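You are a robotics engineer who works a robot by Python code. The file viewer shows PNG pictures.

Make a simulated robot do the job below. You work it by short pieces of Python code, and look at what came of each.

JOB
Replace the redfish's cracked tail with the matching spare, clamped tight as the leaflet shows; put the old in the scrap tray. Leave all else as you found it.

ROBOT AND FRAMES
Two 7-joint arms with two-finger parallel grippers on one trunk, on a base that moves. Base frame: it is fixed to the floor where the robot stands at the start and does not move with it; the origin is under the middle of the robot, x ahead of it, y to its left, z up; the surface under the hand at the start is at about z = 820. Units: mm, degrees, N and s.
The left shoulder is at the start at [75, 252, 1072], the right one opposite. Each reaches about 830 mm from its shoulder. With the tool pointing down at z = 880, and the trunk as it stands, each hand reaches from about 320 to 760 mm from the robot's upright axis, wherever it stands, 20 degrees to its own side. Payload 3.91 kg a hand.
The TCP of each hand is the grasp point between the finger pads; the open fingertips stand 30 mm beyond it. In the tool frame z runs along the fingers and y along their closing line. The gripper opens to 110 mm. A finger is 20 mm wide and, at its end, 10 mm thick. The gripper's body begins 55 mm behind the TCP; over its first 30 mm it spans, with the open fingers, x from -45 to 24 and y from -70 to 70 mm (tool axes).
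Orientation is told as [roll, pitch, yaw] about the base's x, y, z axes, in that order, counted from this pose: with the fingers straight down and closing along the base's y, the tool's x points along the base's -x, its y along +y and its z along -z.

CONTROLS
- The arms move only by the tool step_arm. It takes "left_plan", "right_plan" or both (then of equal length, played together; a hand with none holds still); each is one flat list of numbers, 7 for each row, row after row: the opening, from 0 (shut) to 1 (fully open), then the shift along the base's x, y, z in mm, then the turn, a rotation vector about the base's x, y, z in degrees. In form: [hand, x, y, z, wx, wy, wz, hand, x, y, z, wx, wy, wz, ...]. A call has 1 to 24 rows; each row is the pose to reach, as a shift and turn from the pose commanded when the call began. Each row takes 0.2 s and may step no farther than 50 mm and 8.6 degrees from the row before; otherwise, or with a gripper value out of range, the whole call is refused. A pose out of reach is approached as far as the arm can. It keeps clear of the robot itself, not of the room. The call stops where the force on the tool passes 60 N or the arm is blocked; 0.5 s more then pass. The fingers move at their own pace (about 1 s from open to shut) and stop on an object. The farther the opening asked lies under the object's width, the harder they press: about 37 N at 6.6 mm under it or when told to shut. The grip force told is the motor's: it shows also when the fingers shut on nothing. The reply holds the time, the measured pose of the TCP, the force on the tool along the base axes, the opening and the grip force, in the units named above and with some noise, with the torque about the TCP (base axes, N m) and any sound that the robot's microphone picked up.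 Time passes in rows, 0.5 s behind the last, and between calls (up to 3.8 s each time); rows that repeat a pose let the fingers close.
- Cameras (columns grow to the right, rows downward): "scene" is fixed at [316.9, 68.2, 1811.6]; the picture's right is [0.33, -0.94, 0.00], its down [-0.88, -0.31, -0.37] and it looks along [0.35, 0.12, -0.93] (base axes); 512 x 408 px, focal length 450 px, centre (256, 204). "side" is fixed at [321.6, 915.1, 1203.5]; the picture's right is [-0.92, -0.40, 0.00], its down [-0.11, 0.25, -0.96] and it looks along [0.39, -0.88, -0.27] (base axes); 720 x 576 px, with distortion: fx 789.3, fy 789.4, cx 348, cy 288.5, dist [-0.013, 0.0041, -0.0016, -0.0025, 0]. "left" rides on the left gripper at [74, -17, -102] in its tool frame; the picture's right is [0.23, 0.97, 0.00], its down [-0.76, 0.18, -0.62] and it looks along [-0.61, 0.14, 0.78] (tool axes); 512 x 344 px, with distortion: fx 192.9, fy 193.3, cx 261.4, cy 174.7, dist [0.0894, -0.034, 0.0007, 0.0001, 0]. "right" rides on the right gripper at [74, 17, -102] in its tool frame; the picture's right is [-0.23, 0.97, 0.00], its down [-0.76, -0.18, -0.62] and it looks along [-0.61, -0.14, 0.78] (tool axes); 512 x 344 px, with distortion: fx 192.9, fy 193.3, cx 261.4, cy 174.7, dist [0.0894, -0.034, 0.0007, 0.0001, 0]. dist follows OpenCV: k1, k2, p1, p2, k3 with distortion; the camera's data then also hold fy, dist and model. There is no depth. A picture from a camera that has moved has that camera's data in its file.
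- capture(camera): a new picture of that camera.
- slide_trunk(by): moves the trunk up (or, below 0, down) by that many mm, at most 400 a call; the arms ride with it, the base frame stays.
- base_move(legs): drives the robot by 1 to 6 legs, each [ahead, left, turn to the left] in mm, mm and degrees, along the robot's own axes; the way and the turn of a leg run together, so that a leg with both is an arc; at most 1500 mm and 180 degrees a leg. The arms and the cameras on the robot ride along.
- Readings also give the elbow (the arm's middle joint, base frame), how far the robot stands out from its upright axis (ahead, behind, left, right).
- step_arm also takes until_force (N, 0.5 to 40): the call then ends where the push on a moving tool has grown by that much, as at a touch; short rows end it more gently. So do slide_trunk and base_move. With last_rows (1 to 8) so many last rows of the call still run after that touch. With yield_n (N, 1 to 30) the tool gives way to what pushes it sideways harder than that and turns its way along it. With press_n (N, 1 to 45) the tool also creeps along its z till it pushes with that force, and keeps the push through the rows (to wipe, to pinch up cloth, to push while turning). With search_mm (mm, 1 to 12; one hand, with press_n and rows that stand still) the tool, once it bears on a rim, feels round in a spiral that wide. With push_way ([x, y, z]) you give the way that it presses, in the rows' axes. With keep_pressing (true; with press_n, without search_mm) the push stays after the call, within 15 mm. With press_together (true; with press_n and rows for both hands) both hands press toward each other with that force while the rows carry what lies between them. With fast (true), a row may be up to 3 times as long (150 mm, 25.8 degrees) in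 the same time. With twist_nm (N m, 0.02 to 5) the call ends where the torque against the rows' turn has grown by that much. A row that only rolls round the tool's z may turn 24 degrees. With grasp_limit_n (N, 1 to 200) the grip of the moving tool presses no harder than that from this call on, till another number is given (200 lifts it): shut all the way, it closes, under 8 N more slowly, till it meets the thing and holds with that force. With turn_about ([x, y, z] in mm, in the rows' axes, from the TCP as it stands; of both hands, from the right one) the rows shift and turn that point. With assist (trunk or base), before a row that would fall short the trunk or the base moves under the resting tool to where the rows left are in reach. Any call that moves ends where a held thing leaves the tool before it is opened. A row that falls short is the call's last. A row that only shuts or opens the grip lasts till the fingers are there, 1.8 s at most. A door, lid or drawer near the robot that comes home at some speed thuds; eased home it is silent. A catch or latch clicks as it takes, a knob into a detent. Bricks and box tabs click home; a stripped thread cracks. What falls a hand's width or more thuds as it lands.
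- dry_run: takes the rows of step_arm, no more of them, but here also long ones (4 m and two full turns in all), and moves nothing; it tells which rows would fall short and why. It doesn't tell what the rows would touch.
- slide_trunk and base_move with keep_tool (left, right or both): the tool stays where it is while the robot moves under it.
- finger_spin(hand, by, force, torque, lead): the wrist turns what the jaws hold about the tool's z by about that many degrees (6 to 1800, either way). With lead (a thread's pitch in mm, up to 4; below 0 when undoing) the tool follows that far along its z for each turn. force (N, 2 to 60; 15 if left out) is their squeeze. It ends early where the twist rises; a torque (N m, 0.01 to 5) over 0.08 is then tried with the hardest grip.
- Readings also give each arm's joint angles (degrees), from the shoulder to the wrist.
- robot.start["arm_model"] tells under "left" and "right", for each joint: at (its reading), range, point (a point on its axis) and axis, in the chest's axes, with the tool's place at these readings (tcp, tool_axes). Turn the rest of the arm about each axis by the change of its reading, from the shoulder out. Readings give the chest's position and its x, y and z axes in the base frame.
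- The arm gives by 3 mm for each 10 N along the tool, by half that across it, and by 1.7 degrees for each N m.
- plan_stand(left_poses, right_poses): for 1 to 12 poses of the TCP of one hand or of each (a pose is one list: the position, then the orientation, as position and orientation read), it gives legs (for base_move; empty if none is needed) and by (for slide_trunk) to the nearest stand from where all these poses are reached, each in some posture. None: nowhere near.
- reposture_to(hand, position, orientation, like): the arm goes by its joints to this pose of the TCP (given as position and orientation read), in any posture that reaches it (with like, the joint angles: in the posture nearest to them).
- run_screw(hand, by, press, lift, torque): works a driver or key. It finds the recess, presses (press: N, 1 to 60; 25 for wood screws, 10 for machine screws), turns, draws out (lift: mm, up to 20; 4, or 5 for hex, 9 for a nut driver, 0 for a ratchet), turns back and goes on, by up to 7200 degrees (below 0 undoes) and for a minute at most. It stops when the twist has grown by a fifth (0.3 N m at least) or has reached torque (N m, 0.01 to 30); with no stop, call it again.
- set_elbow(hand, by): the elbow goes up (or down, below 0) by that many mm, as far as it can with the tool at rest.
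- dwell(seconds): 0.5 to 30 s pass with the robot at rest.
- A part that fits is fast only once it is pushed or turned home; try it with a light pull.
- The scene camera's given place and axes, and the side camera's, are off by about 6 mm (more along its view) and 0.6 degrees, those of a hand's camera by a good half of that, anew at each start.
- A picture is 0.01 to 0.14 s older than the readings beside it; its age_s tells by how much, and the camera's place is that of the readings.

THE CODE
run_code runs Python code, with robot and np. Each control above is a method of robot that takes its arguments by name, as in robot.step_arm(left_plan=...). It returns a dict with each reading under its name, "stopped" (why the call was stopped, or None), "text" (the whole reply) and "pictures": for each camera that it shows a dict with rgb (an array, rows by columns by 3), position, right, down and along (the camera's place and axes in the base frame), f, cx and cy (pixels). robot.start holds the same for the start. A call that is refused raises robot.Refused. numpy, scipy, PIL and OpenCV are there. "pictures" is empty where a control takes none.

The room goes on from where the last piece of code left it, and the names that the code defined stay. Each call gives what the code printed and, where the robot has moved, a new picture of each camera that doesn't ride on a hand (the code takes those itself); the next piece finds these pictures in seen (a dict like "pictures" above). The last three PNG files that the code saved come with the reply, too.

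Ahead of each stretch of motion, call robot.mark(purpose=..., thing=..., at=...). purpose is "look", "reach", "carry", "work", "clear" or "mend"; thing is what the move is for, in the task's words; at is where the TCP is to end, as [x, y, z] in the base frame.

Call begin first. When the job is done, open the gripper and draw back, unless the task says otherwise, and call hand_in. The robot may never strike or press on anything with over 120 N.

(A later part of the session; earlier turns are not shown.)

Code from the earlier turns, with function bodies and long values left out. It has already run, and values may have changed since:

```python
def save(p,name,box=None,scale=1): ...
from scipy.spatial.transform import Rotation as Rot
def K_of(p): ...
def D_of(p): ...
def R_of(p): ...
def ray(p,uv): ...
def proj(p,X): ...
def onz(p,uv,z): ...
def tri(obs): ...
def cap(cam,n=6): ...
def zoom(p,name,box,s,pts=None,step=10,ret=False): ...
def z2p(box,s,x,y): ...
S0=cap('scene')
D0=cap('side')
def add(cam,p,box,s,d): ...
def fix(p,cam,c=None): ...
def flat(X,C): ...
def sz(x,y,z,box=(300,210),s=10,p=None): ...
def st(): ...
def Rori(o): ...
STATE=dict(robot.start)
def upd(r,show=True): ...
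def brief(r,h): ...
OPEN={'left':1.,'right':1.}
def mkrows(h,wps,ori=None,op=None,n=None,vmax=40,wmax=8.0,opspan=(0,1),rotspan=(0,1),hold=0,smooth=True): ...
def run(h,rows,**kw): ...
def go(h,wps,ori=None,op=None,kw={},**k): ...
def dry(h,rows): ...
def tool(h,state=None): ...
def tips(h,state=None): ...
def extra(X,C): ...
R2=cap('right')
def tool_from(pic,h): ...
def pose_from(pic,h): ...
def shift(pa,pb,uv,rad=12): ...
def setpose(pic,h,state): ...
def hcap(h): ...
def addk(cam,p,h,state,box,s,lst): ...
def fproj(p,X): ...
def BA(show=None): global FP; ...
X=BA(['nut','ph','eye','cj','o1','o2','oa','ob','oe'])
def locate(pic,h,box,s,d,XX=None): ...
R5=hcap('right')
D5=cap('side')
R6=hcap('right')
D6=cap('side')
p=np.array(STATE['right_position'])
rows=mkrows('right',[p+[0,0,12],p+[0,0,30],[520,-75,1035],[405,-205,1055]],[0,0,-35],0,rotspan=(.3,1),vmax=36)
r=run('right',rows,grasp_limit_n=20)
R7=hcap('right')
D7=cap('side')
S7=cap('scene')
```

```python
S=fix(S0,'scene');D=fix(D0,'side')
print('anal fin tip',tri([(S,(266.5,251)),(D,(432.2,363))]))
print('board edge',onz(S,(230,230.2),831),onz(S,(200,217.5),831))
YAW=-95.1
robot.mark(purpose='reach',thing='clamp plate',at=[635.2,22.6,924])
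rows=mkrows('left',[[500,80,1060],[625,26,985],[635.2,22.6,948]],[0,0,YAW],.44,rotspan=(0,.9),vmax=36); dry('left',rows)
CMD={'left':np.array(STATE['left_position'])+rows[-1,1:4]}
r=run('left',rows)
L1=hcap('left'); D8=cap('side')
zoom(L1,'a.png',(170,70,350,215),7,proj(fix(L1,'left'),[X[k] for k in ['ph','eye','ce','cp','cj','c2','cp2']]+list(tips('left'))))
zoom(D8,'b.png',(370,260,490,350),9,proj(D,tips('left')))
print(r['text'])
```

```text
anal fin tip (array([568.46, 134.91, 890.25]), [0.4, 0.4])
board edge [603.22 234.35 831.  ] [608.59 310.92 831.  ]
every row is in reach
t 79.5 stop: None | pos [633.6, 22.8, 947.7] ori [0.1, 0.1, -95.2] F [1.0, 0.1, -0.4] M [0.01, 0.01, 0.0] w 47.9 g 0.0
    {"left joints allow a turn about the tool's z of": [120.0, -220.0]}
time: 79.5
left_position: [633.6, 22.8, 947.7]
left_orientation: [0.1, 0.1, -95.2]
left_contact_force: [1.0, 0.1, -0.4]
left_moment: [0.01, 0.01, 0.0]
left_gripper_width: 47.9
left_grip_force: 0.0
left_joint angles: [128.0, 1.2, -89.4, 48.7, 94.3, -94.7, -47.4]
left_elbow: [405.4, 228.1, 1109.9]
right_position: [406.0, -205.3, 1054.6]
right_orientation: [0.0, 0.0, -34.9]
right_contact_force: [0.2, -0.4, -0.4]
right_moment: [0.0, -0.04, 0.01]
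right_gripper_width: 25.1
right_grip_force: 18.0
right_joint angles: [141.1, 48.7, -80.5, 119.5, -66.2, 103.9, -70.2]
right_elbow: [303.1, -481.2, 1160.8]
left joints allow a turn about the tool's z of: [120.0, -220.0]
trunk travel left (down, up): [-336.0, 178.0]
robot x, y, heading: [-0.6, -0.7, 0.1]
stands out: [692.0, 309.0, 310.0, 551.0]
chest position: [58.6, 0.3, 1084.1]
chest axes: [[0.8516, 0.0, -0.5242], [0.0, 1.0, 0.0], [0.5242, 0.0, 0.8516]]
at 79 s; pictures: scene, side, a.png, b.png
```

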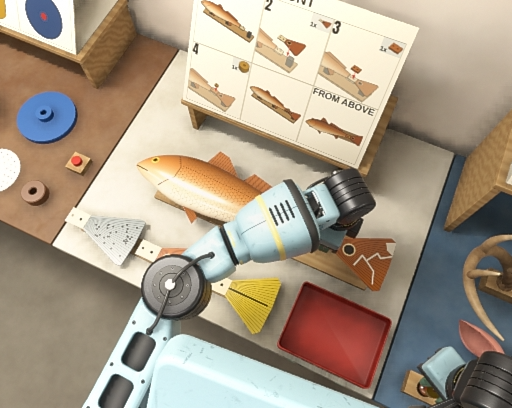

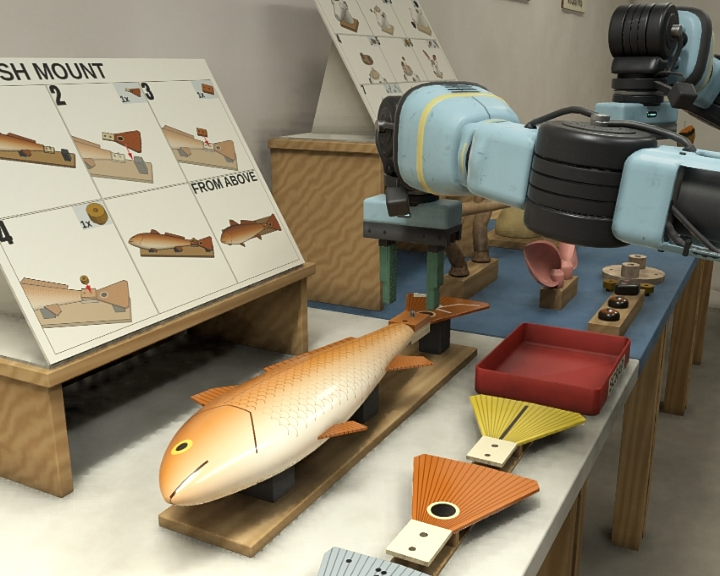

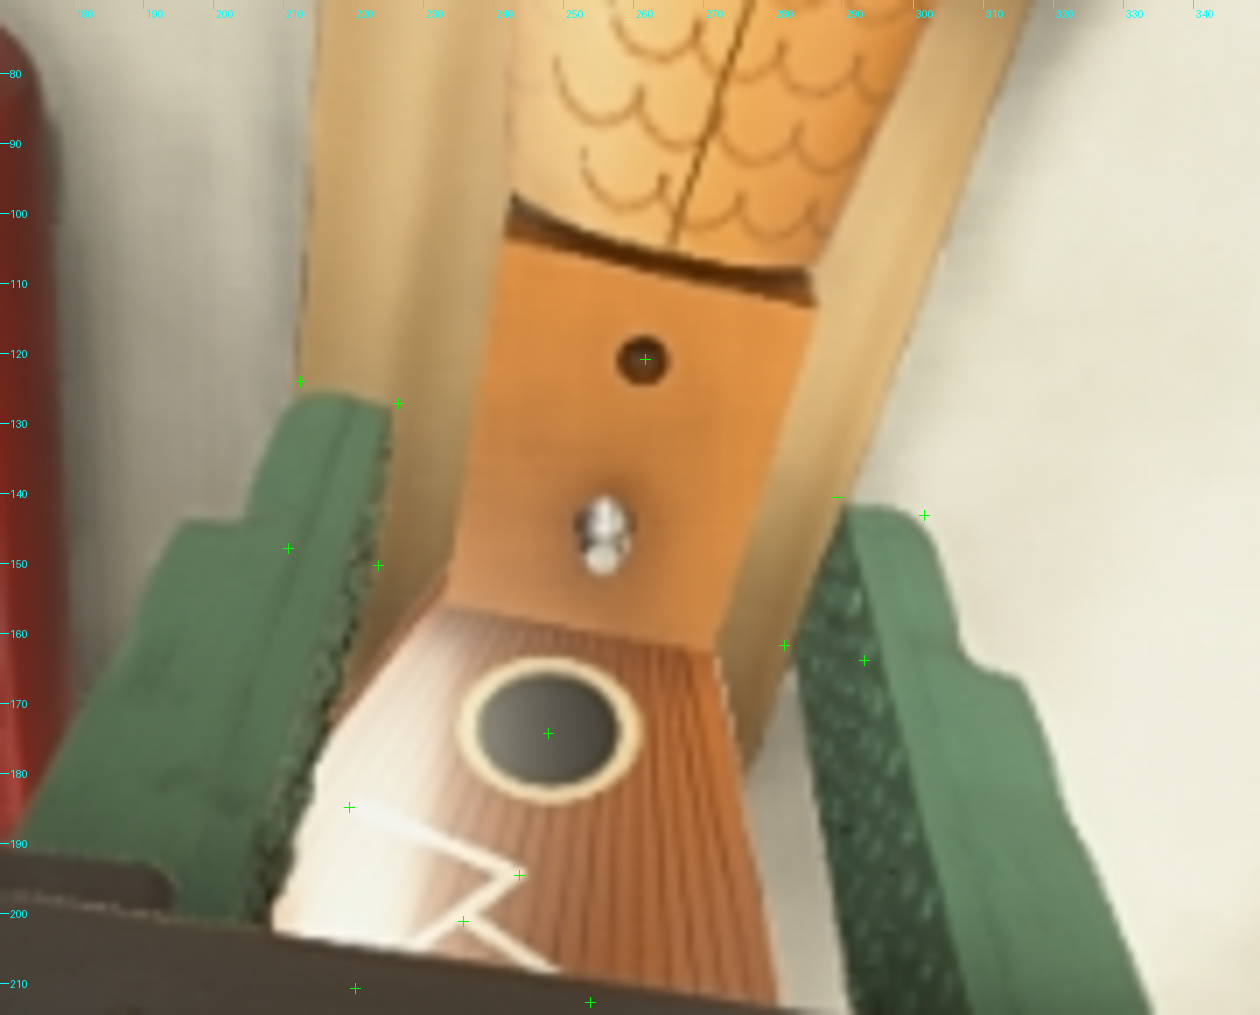

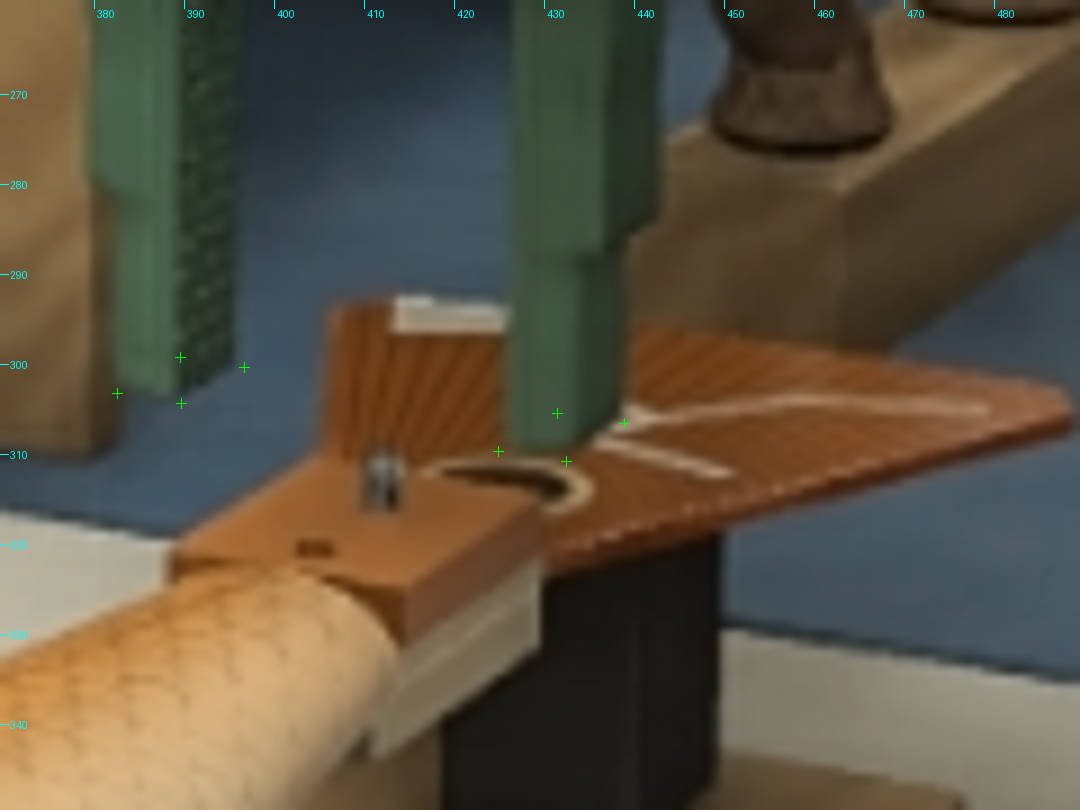

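```python
add('left',L1,(170,70),7,dict(ph=(643,360),eye=(549,730),cp=(519,875),cj=(466,914),pa=(504,238),pb=(817,309),pc=(716,652),pd=(443,601)))
add('right',R2,(170,70),7,dict(pa=(424,167),pb=(752,87)))
addk('left',L1,'left',L1['state'],(170,70),7,[((1,-1),(393,406)),((1,1),(843,503)),((-1,1),(794,642))])
addk('side',D8,'left',L1['state'],(370,260),9,[((1,1),(176,396)),((-1,1),(235,366)),((1,-1),(508,446))])
X=BA(['nut','ph','eye','pa','pb','o1','o2','oa','ob','oe'])
S=fix(S0,'scene');D=fix(D0,'side')
Q=fix(L1,'left'); pc=np.array([sz(x,y,X['ph'][2],(170,70),7,Q) for x,y in [(504,238),(817,309),(716,652),(443,601)]]); print(pc,pc.mean(0))
print('stud top',sz(603,558,X['ph'][2]+8,(170,70),7,Q))
PC=pc.mean(0)
r=go('left',[[PC[0]-0.6,PC[1],PC[2]+30-7.5]],[0,0,YAW],.40,vmax=9)
L2=hcap('left'); D9=cap('side')
zoom(L2,'a.png',(170,70,350,215),7,proj(fix(L2,'left'),[X[k] for k in ['ph','eye','ce','cp','pa','pb']]+list(tips('left'))))
zoom(D9,'b.png',(370,280,470,350),11,proj(D,tips('left')))
```

```text
cost 43.0681322331094 266 102 FP [-0.53  1.04 -0.11]
{'scene': array([0.38, 0.25, 0.91, 0.01, 0.12, 0.29]), 'side': array([ 1.33, -2.22,  2.16,  0.25,  0.31, -0.38]), 'left': array([ 3.76,  0.13, -0.64, -0.07, -0.19, -0.32]), 'right': array([-0.72, -1.47,  7.53,  0.08, -0.04,  0.04])}
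eye [630.9 -26.7 891.5] [0.2 0.4 0.8]
nut [634.5  14.6 919.3] [0.2 0.3 0.8]
o1 [496.4 401.9 841.2] [1.  1.2 1. ]
o2 [494.4 379.8 841.3] [1.  1.1 1. ]
oa [514.9 410.4 841.1] [1.  1.2 1. ]
ob [511.1 362.  841.3] [0.9 1.1 1. ]
oe [490.8 338.8 841.2] [0.9 1.1 1. ]
pa [619.6  47.6 900.9] [0.4 0.6 2.1]
pb [655.2  44.  899. ] [0.3 0.7 2.2]
ph [636.4  36.4 901.5] [0.2 0.3 0.8]
[[619.5  47.7 901.5]
 [654.7  44.8 901.5]
 [651.6  -2.5 901.5]
 [615.    0.6 901.5]] [635.2   22.65 901.5 ]
stud top [634.4  14.6 909.5]
t 80.7 stop: None | pos [635.8, 22.8, 922.6] ori [0.0, 0.0, -95.2] F [0.1, 0.0, -0.4] M [0.01, 0.01, 0.04] w 44.9 g 0.0
    {"left joints allow a turn about the tool's z of": [120.0, -220.0]}
at 81 s; pictures: scene, side, a.png, b.png
```

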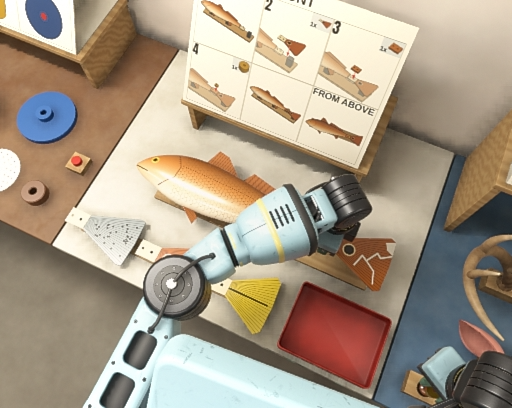

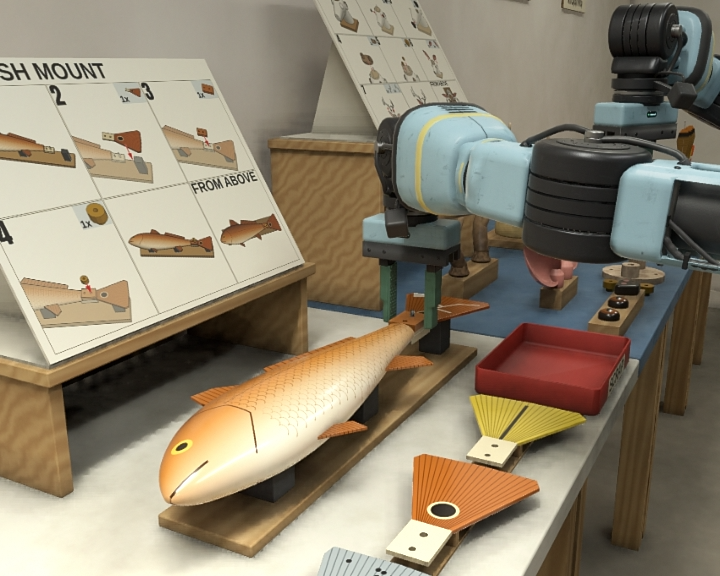

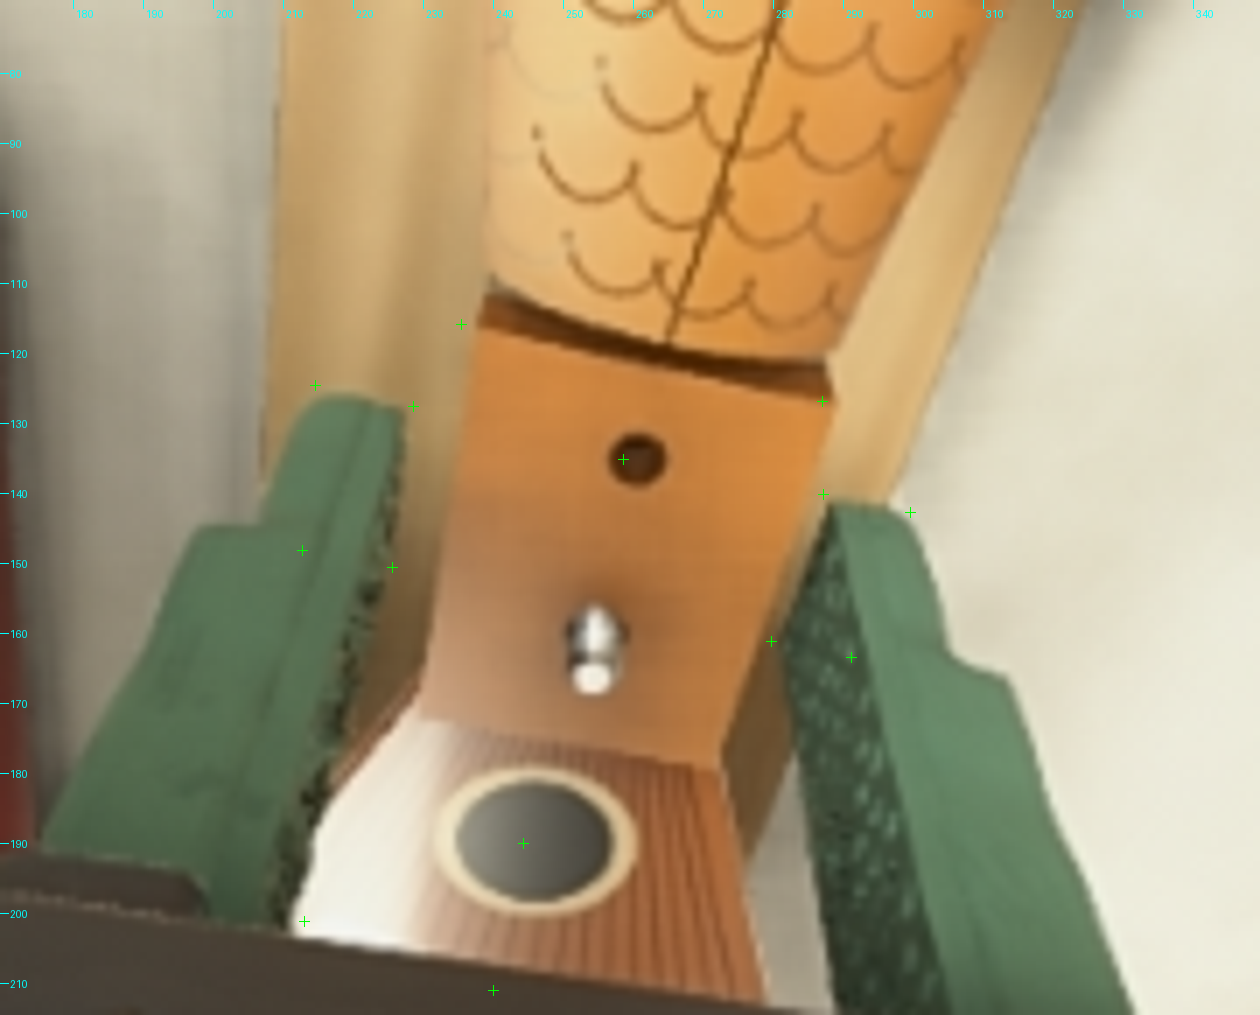

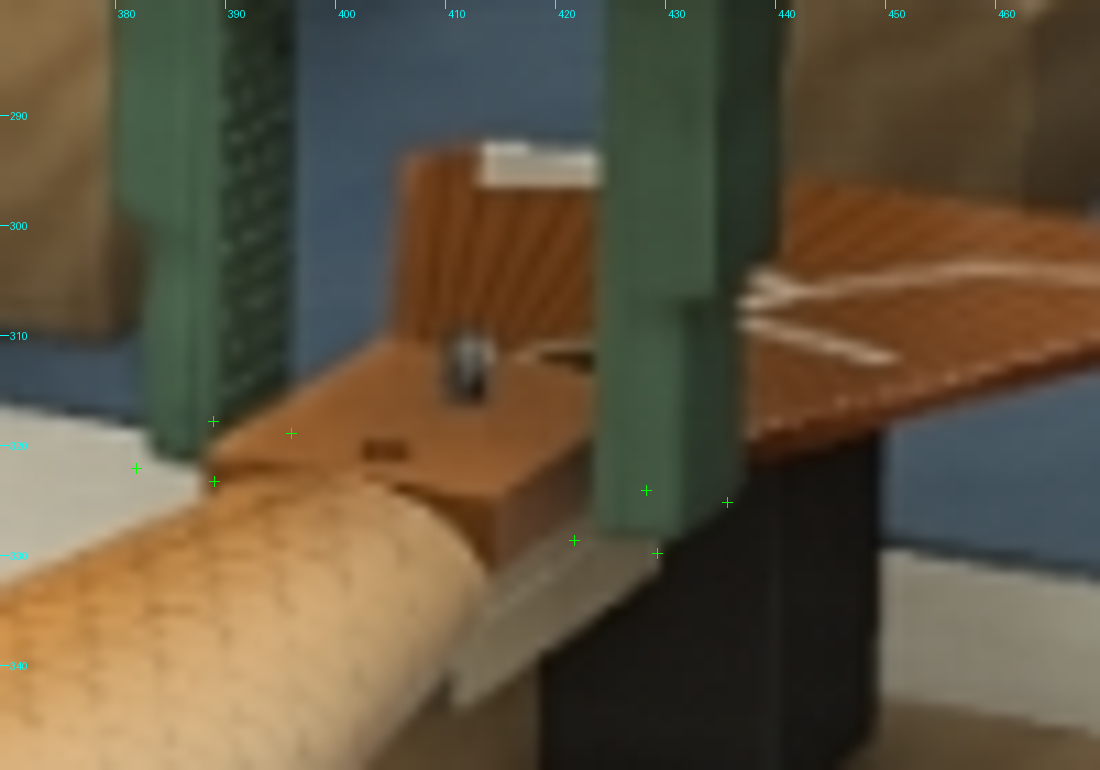

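```python
X['pa'][2]=X['pb'][2]=X['ph'][2]; X['pa'][:2]=pc[0,:2]; X['pb'][:2]=pc[1,:2]; X['st']=np.array([634.45,14.6,909.5])
e=locate(L2,'left',(170,70),7,dict(ph=(638,459),eye=(535,842),pa=(476,326),pb=(834,401),st=(593,678)))
EST={'left':e.copy(),'right':np.array([405.,-205,1055])}
EORI={'left':np.array([0,0,-95.15]),'right':np.array([0,0,-35.])}
_mk=mkrows
def mkrows(h,wps,ori=None,op=None,**k):
    sv=STATE[h+'_position'],STATE[h+'_orientation']
    STATE[h+'_position'],STATE[h+'_orientation']=EST[h],EORI[h]
    try: return _mk(h,wps,ori,op,**k)
    finally: STATE[h+'_position'],STATE[h+'_orientation']=sv
def run(h,rows,**kw):
    rows=np.array(rows,float)
    r=robot.step_arm(**{h+'_plan':[float(x) for x in rows.ravel()]},**kw); OPEN[h]=float(rows[-1,0]); upd(r,False); brief(r,h)
    if r['stopped'] is None and 'press_n' not in kw:
        EST[h]=EST[h]+rows[-1,1:4]; EORI[h]=(Rot.from_rotvec(np.radians(rows[-1,4:]))*Rori(EORI[h])).as_euler('xyz',degrees=True)
    else:
        EST[h]=np.array(r[h+'_position'],float); EORI[h]=np.array(r[h+'_orientation'],float); print('   (EST from reading)')
    print('   EST',EST[h],EORI[h]); return r
r=run('left',[[.38,.9,-.1,0,0,0,0],[0,.9,-.1,0,0,0,0],[0,.9,-.1,0,0,0,0]],grasp_limit_n=25)
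PLATE_GRIP=EST['left'].copy(); L3=hcap('left'); D10=cap('side')
ok=33<r['left_gripper_width']<37.5 and np.linalg.norm(r['left_contact_force'])<8
if ok:
    robot.mark(purpose='carry',thing='clamp plate',at=[552,200,852])
    r=run('left',[[0,0,0,z,0,0,0] for z in (2,6,11,16,21,26)],until_force=5)
L4=hcap('left'); D11=cap('side')
zoom(L3,'a.png',(170,70,350,215),5)
zoom(L4,'b.png',(170,70,350,215),5)
zoom(D11,'c.png',(370,270,470,350),11)
```

```text
true TCP [634.41  22.76 923.14] delta [-1.39 -0.04  0.54] tipmid [634.41  22.76 893.14] res [-0.1 -0.5 -0.2  0.   0.1 -0.1  0.6  1.  -0.4 -0.4 -0.5 -0.   0.2]
t 81.9 stop: None | pos [636.0, 22.3, 923.1] ori [-0.3, -0.1, -95.0] F [0.2, 0.3, -0.3] M [-0.03, 0.01, -0.02] w 35.3 g 21.3
    {'left_mean force': [-0.05, 0.14, 0.04], 'right_mean force': [-0.02, 0.41, -0.38], "left joints allow a turn about the tool's z of": [120.0, -220.0]}
   EST [635.31  22.66 923.14] [  0.     0.   -95.15]
t 83.6 stop: None | pos [636.9, 22.5, 950.0] ori [-0.3, -0.1, -94.8] F [-0.2, 0.7, -0.4] M [-0.03, 0.02, -0.02] w 35.3 g 21.0
    {"left joints allow a turn about the tool's z of": [120.0, -220.0]}
   EST [635.31  22.66 949.14] [  0.     0.   -95.15]
at 84 s; pictures: scene, side, a.png, b.png, c.png
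```

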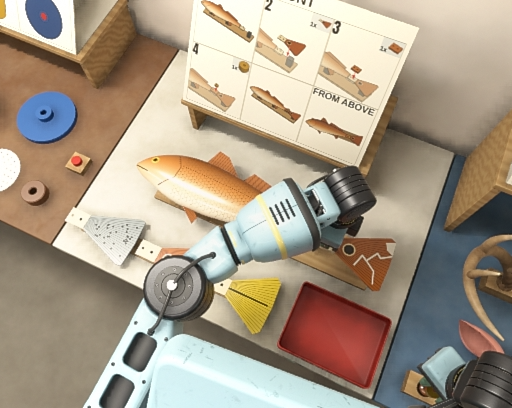

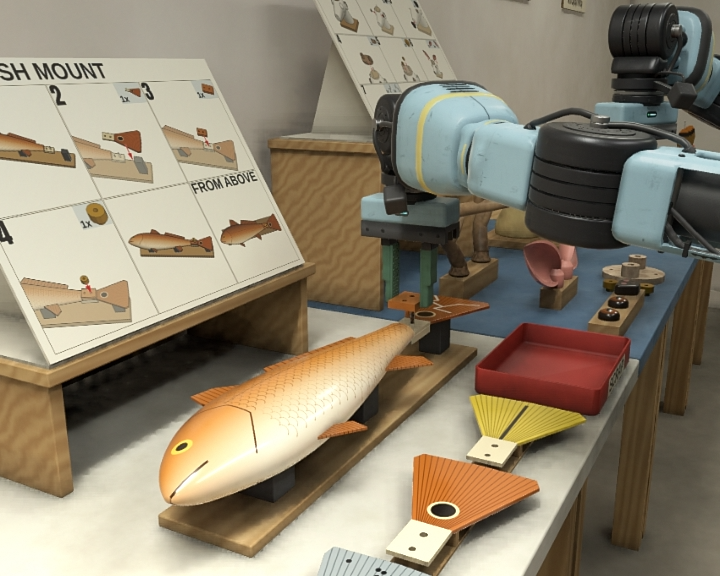

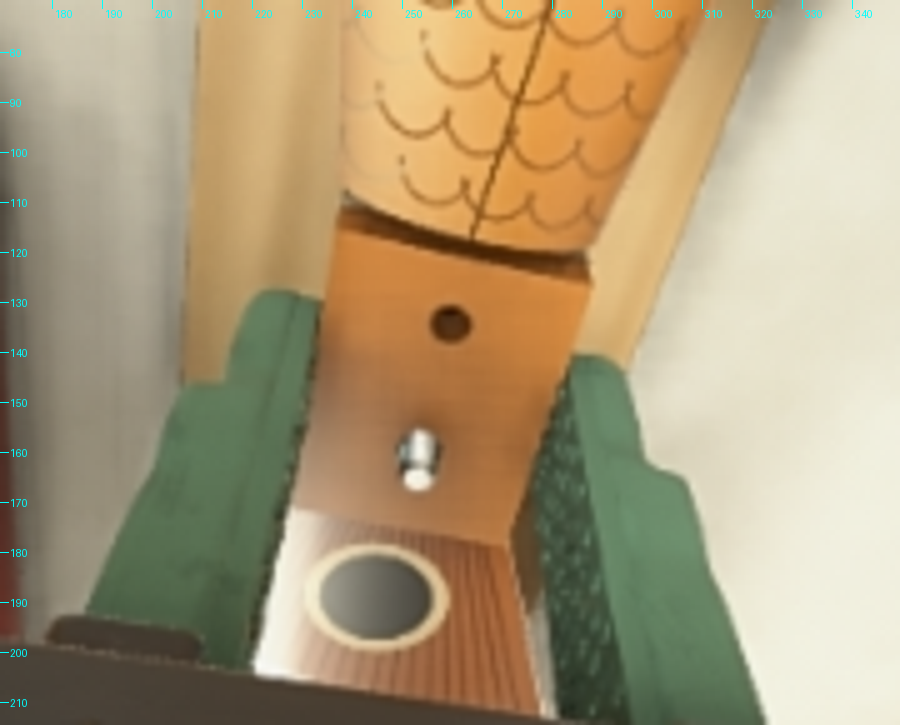

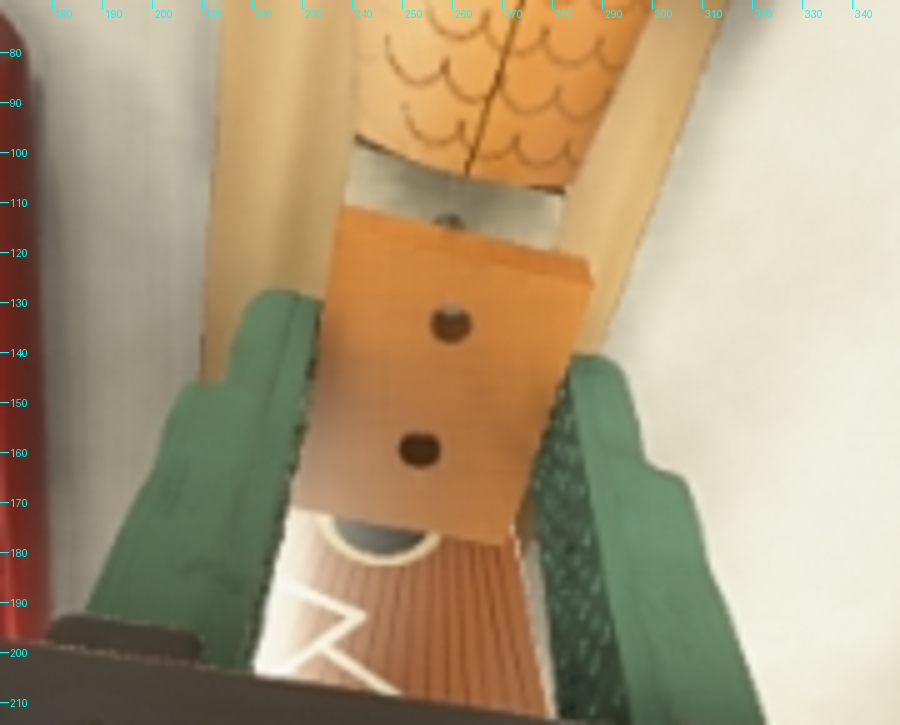

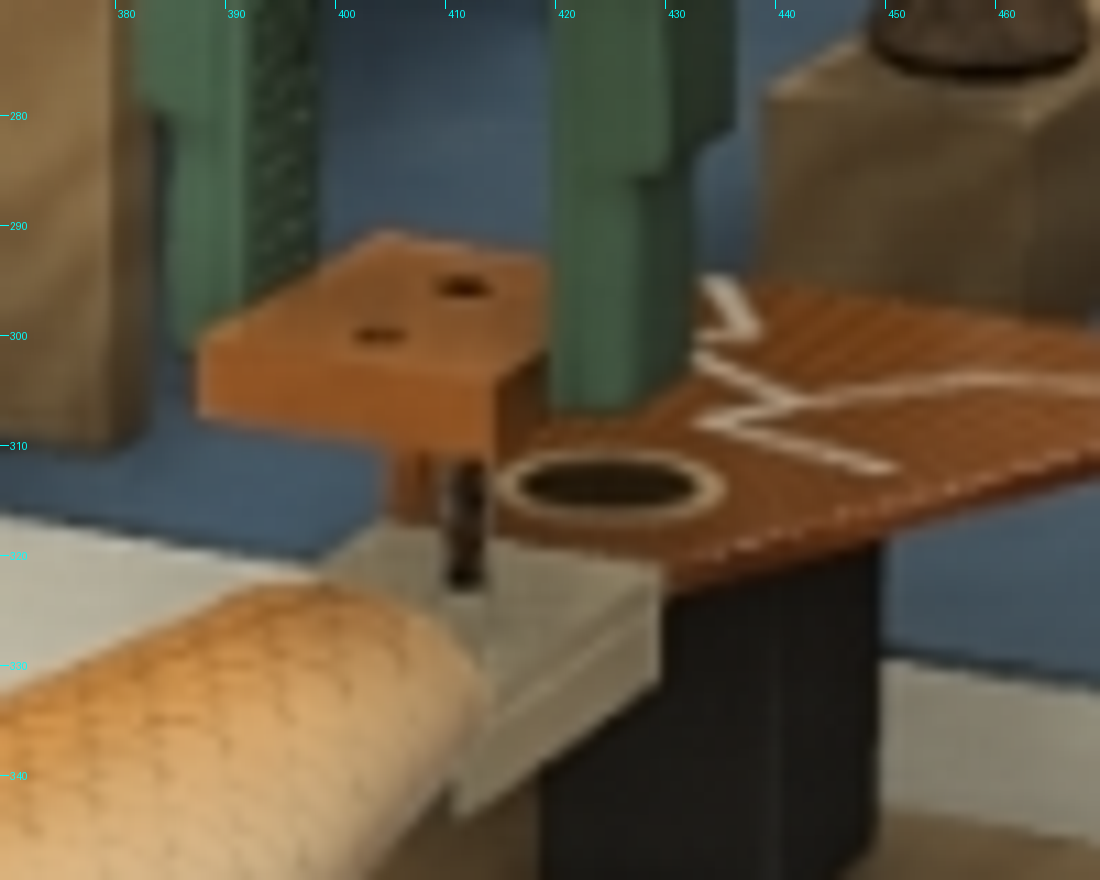

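```python
pts=[[x,y,890] for x in (580,600,620) for y in (150,175,200,225,250)]
zoom(S7,'a.png',(190,170,300,300),8,proj(S,pts))
pk=np.array([540,203]); c,s_=np.cos(np.radians(-5.1)),np.sin(np.radians(-5.1)); M=np.array([[c,-s_],[s_,c]])
pts=[list(pk+M@[a,b])+[820] for a,b in [(-18,-24),(18,-24),(18,24),(-18,24),(-33,-10),(-33,10),(33,10),(33,-10)]]
zoom(S7,'b.png',(190,170,300,300),8,proj(S,pts))
pts2=[list(pk+M@[a,b])+[907] for a,b in [(60,24),(60,-45),(-60,24),(-60,-45)]]
zoom(D7,'c.png',(280,310,560,520),4,proj(D,pts+pts2))
```

```text
at 84 s; pictures: a.png, b.png, c.png
```

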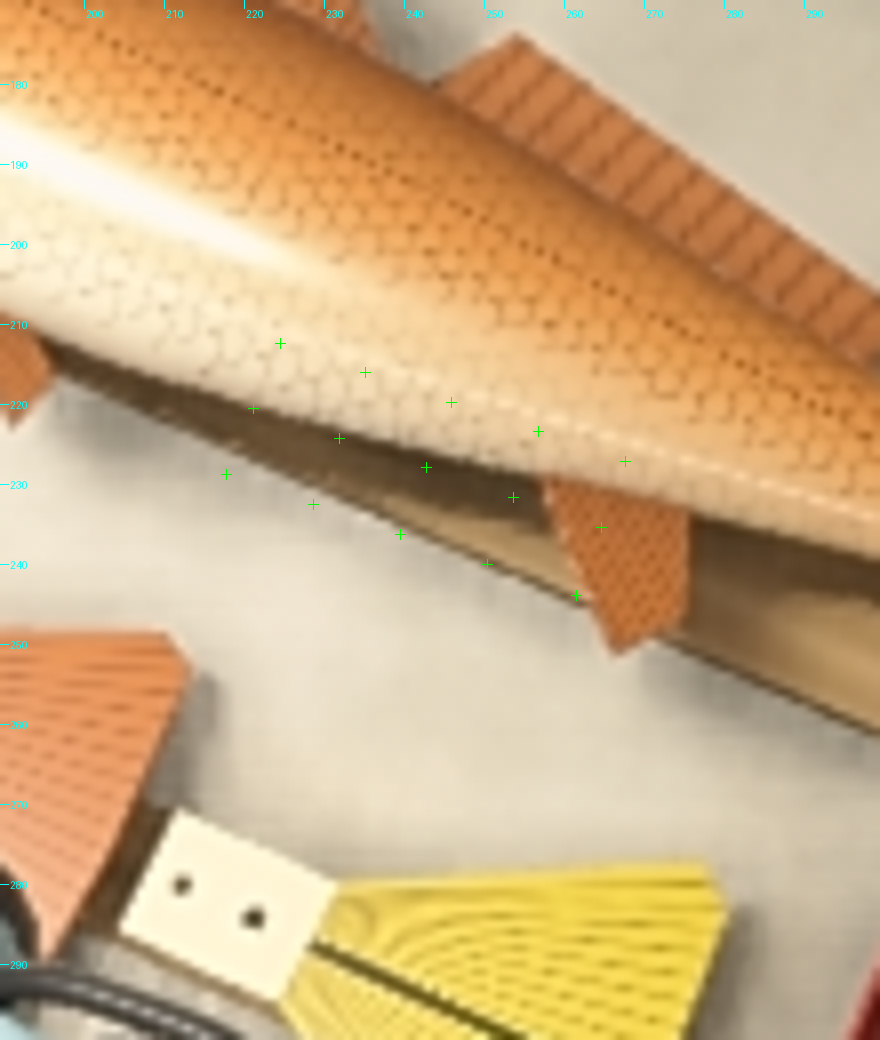

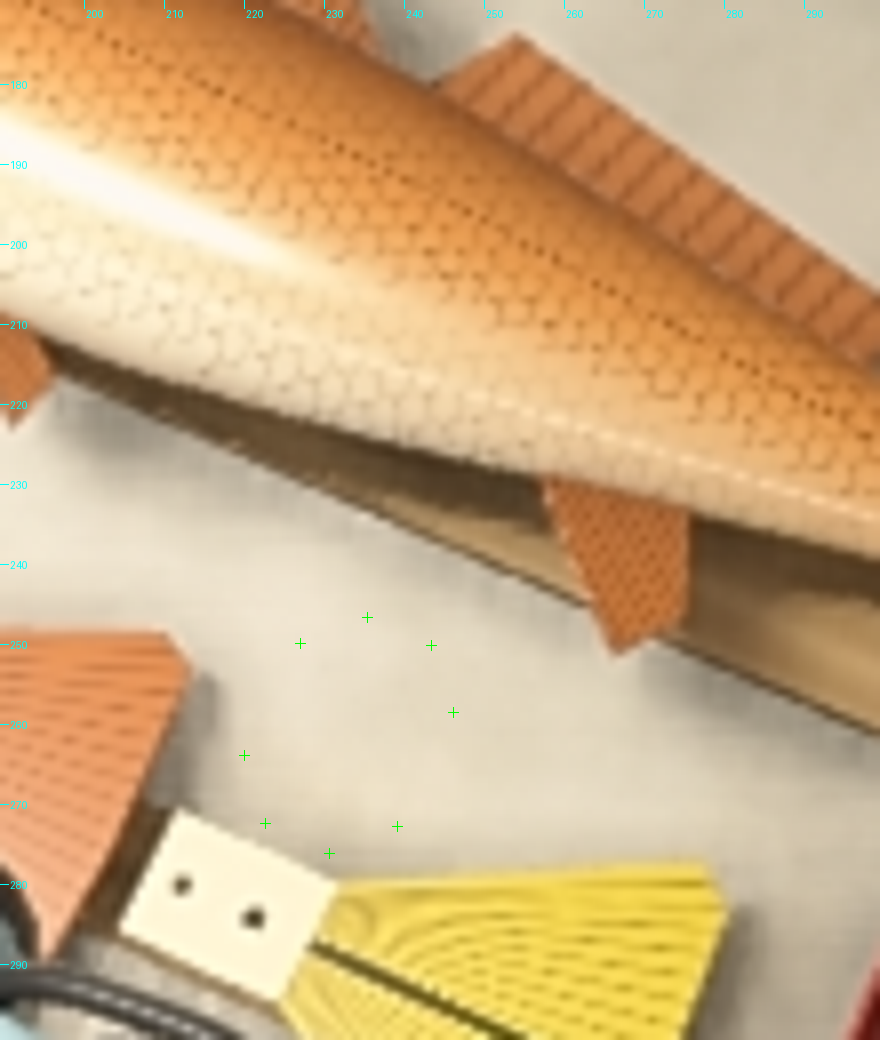

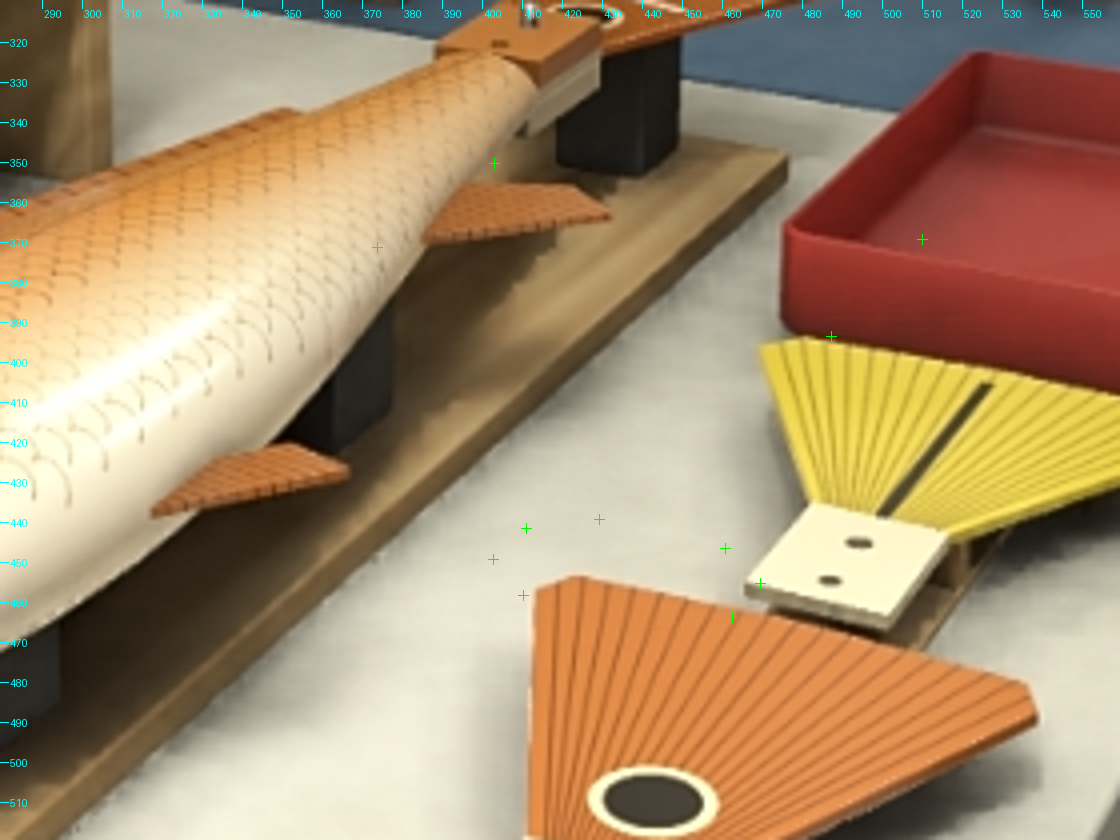

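```python
robot.mark(purpose='carry',thing='clamp plate',at=[542,200,850])
r=go('left',[[595,95,962],[546,191,930],[542,200,895],[542,200,857]],[0,0,YAW],0,vmax=32)
r=run('left',[[0,0,0,-z,0,0,0] for z in np.arange(1,13)*1.0],until_force=2.5)
L5=hcap('left'); D12=cap('side')
zoom(L5,'a.png',(130,30,400,215),4)
zoom(D12,'b.png',(340,320,540,490),5)
```

```text
t 86.9 stop: None | pos [542.4, 200.7, 857.4] ori [-0.3, -0.1, -94.8] F [-1.0, -0.4, -0.5] M [-0.03, 0.04, 0.01] w 35.3 g 21.0
    {"left joints allow a turn about the tool's z of": [130.0, -210.0]}
   EST [542. 200. 857.] [  0.    0.  -95.1]
t 89.3 stop: stopped in row 10 (left hand): the force on the tool changed by as much as was asked; the commanded pose now lies on the row's line, as far along as the tool got | pos [542.9, 200.3, 851.6] ori [-0.3, -0.1, -94.9] F [0.0, -0.6, 0.1] M [0.02, -0.04, 0.03] w 35.3 g 21.1
    {"left joints allow a turn about the tool's z of": [130.0, -210.0], 'stopped in row 10 (left hand)': "the force on the tool changed by as much as was asked; the commanded pose now lies on the row's line, as far along as the tool got"}
   (EST from reading)
   EST [542.9 200.3 851.6] [ -0.3  -0.1 -94.9]
at 89 s; pictures: scene, side, a.png, b.png
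```

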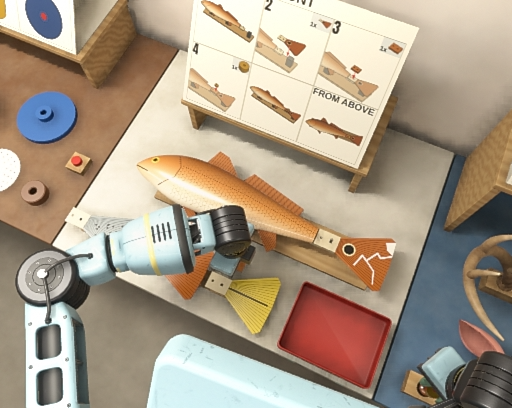

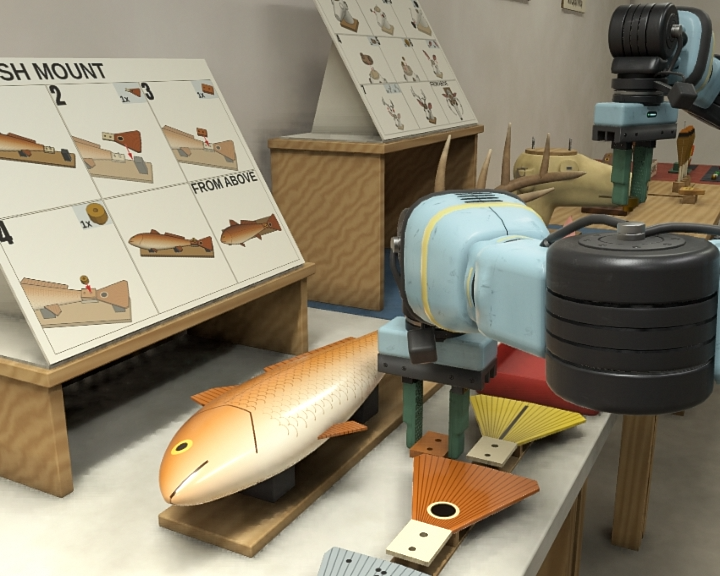

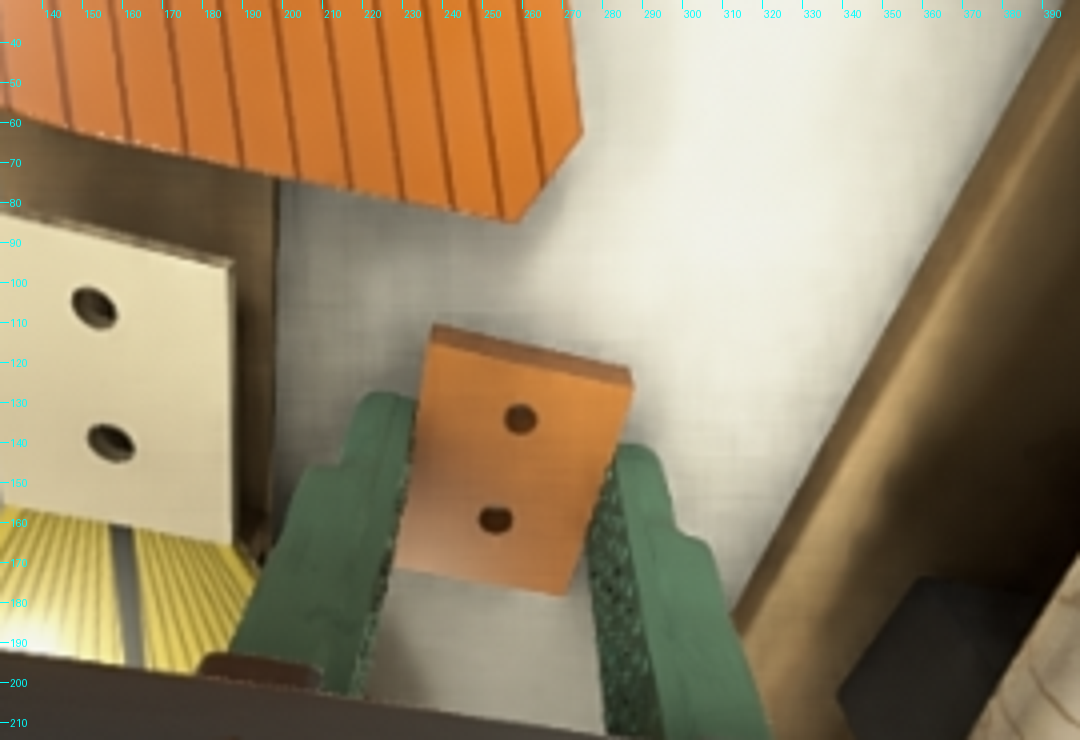

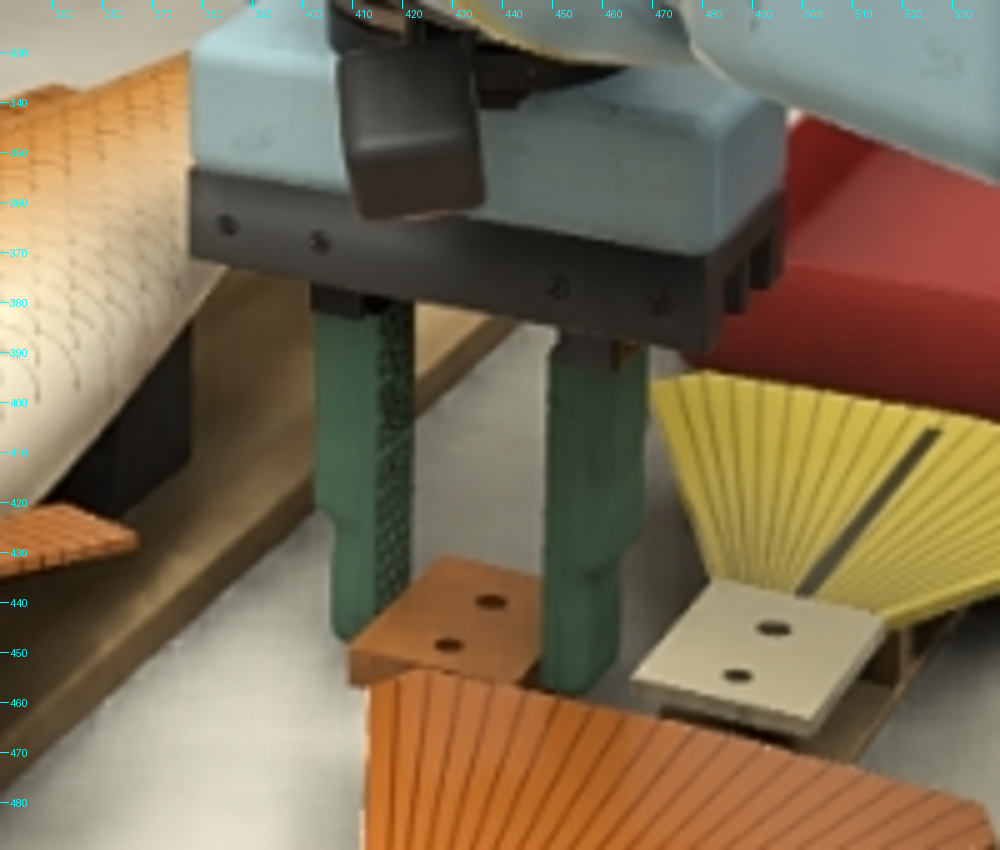

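```python
e=locate(L5,'left',(130,30),4,dict(y1=(94,307),y2=(111,443),ys=(121,525),ya=(230,267),yb=(233,544)))
EST['left']=np.array([542,200,851.3]); EORI['left']=np.array([0,0,YAW]); PARK=EST['left'].copy()
robot.mark(purpose='clear',thing='clamp plate',at=[542,200,900])
r=run('left',[[.41,0,0,0,0,0,0]])
L6=hcap('left')
AX=np.array([np.sin(np.radians(5.1)),np.cos(np.radians(5.1)),0]); NX=np.array([AX[1],-AX[0],0])
G_OLD=np.array([634.45,14.6,919.3])
robot.mark(purpose='reach',thing='cracked tail',at=list(G_OLD))
r=go('left',[[542,200,893],[547,188,930],[598,85,962],[631,20,952],[634.45,14.6,932]],[0,0,YAW],.41,vmax=32)
L7=hcap('left'); D13=cap('side'); S13=cap('scene')
zoom(L7,'a.png',(170,70,350,215),7,proj(fix(L7,'left'),[X[k] for k in ['st','eye','ce','cp']]+list(tips('left'))))
zoom(D13,'b.png',(370,280,470,350),11,proj(D,tips('left')))
zoom(D13,'c.png',(380,385,560,576),5)
```

```text
true TCP [543.14 200.31 852.07] delta [0.24 0.01 0.47] tipmid [542.98 200.28 822.07] res [ 0.9  0.8  2.   0.   1.6  2.  -3.2 -2.3 -0.8  0.   0.1  0.   0.2]
t 89.9 stop: None | pos [542.9, 200.2, 851.6] ori [-0.3, -0.1, -94.9] F [0.8, 0.3, -0.9] M [0.01, -0.03, -0.01] w 45.7 g 0.0
    {'left_mean force': [-0.2, 0.11, 0.23], 'right_mean force': [-0.19, 0.03, -0.34], "left joints allow a turn about the tool's z of": [130.0, -210.0]}
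   EST [542.  200.  851.3] [  0.    0.  -95.1]
t 93.7 stop: None | pos [634.2, 12.6, 932.0] ori [-0.3, -0.1, -94.9] F [0.2, 0.0, 0.3] M [-0.01, -0.01, 0.0] w 45.7 g 0.0
    {"left joints allow a turn about the tool's z of": [120.0, -220.0]}
   EST [634.45  14.6  932.  ] [  0.    0.  -95.1]
at 94 s; pictures: scene, side, a.png, b.png, c.png
```

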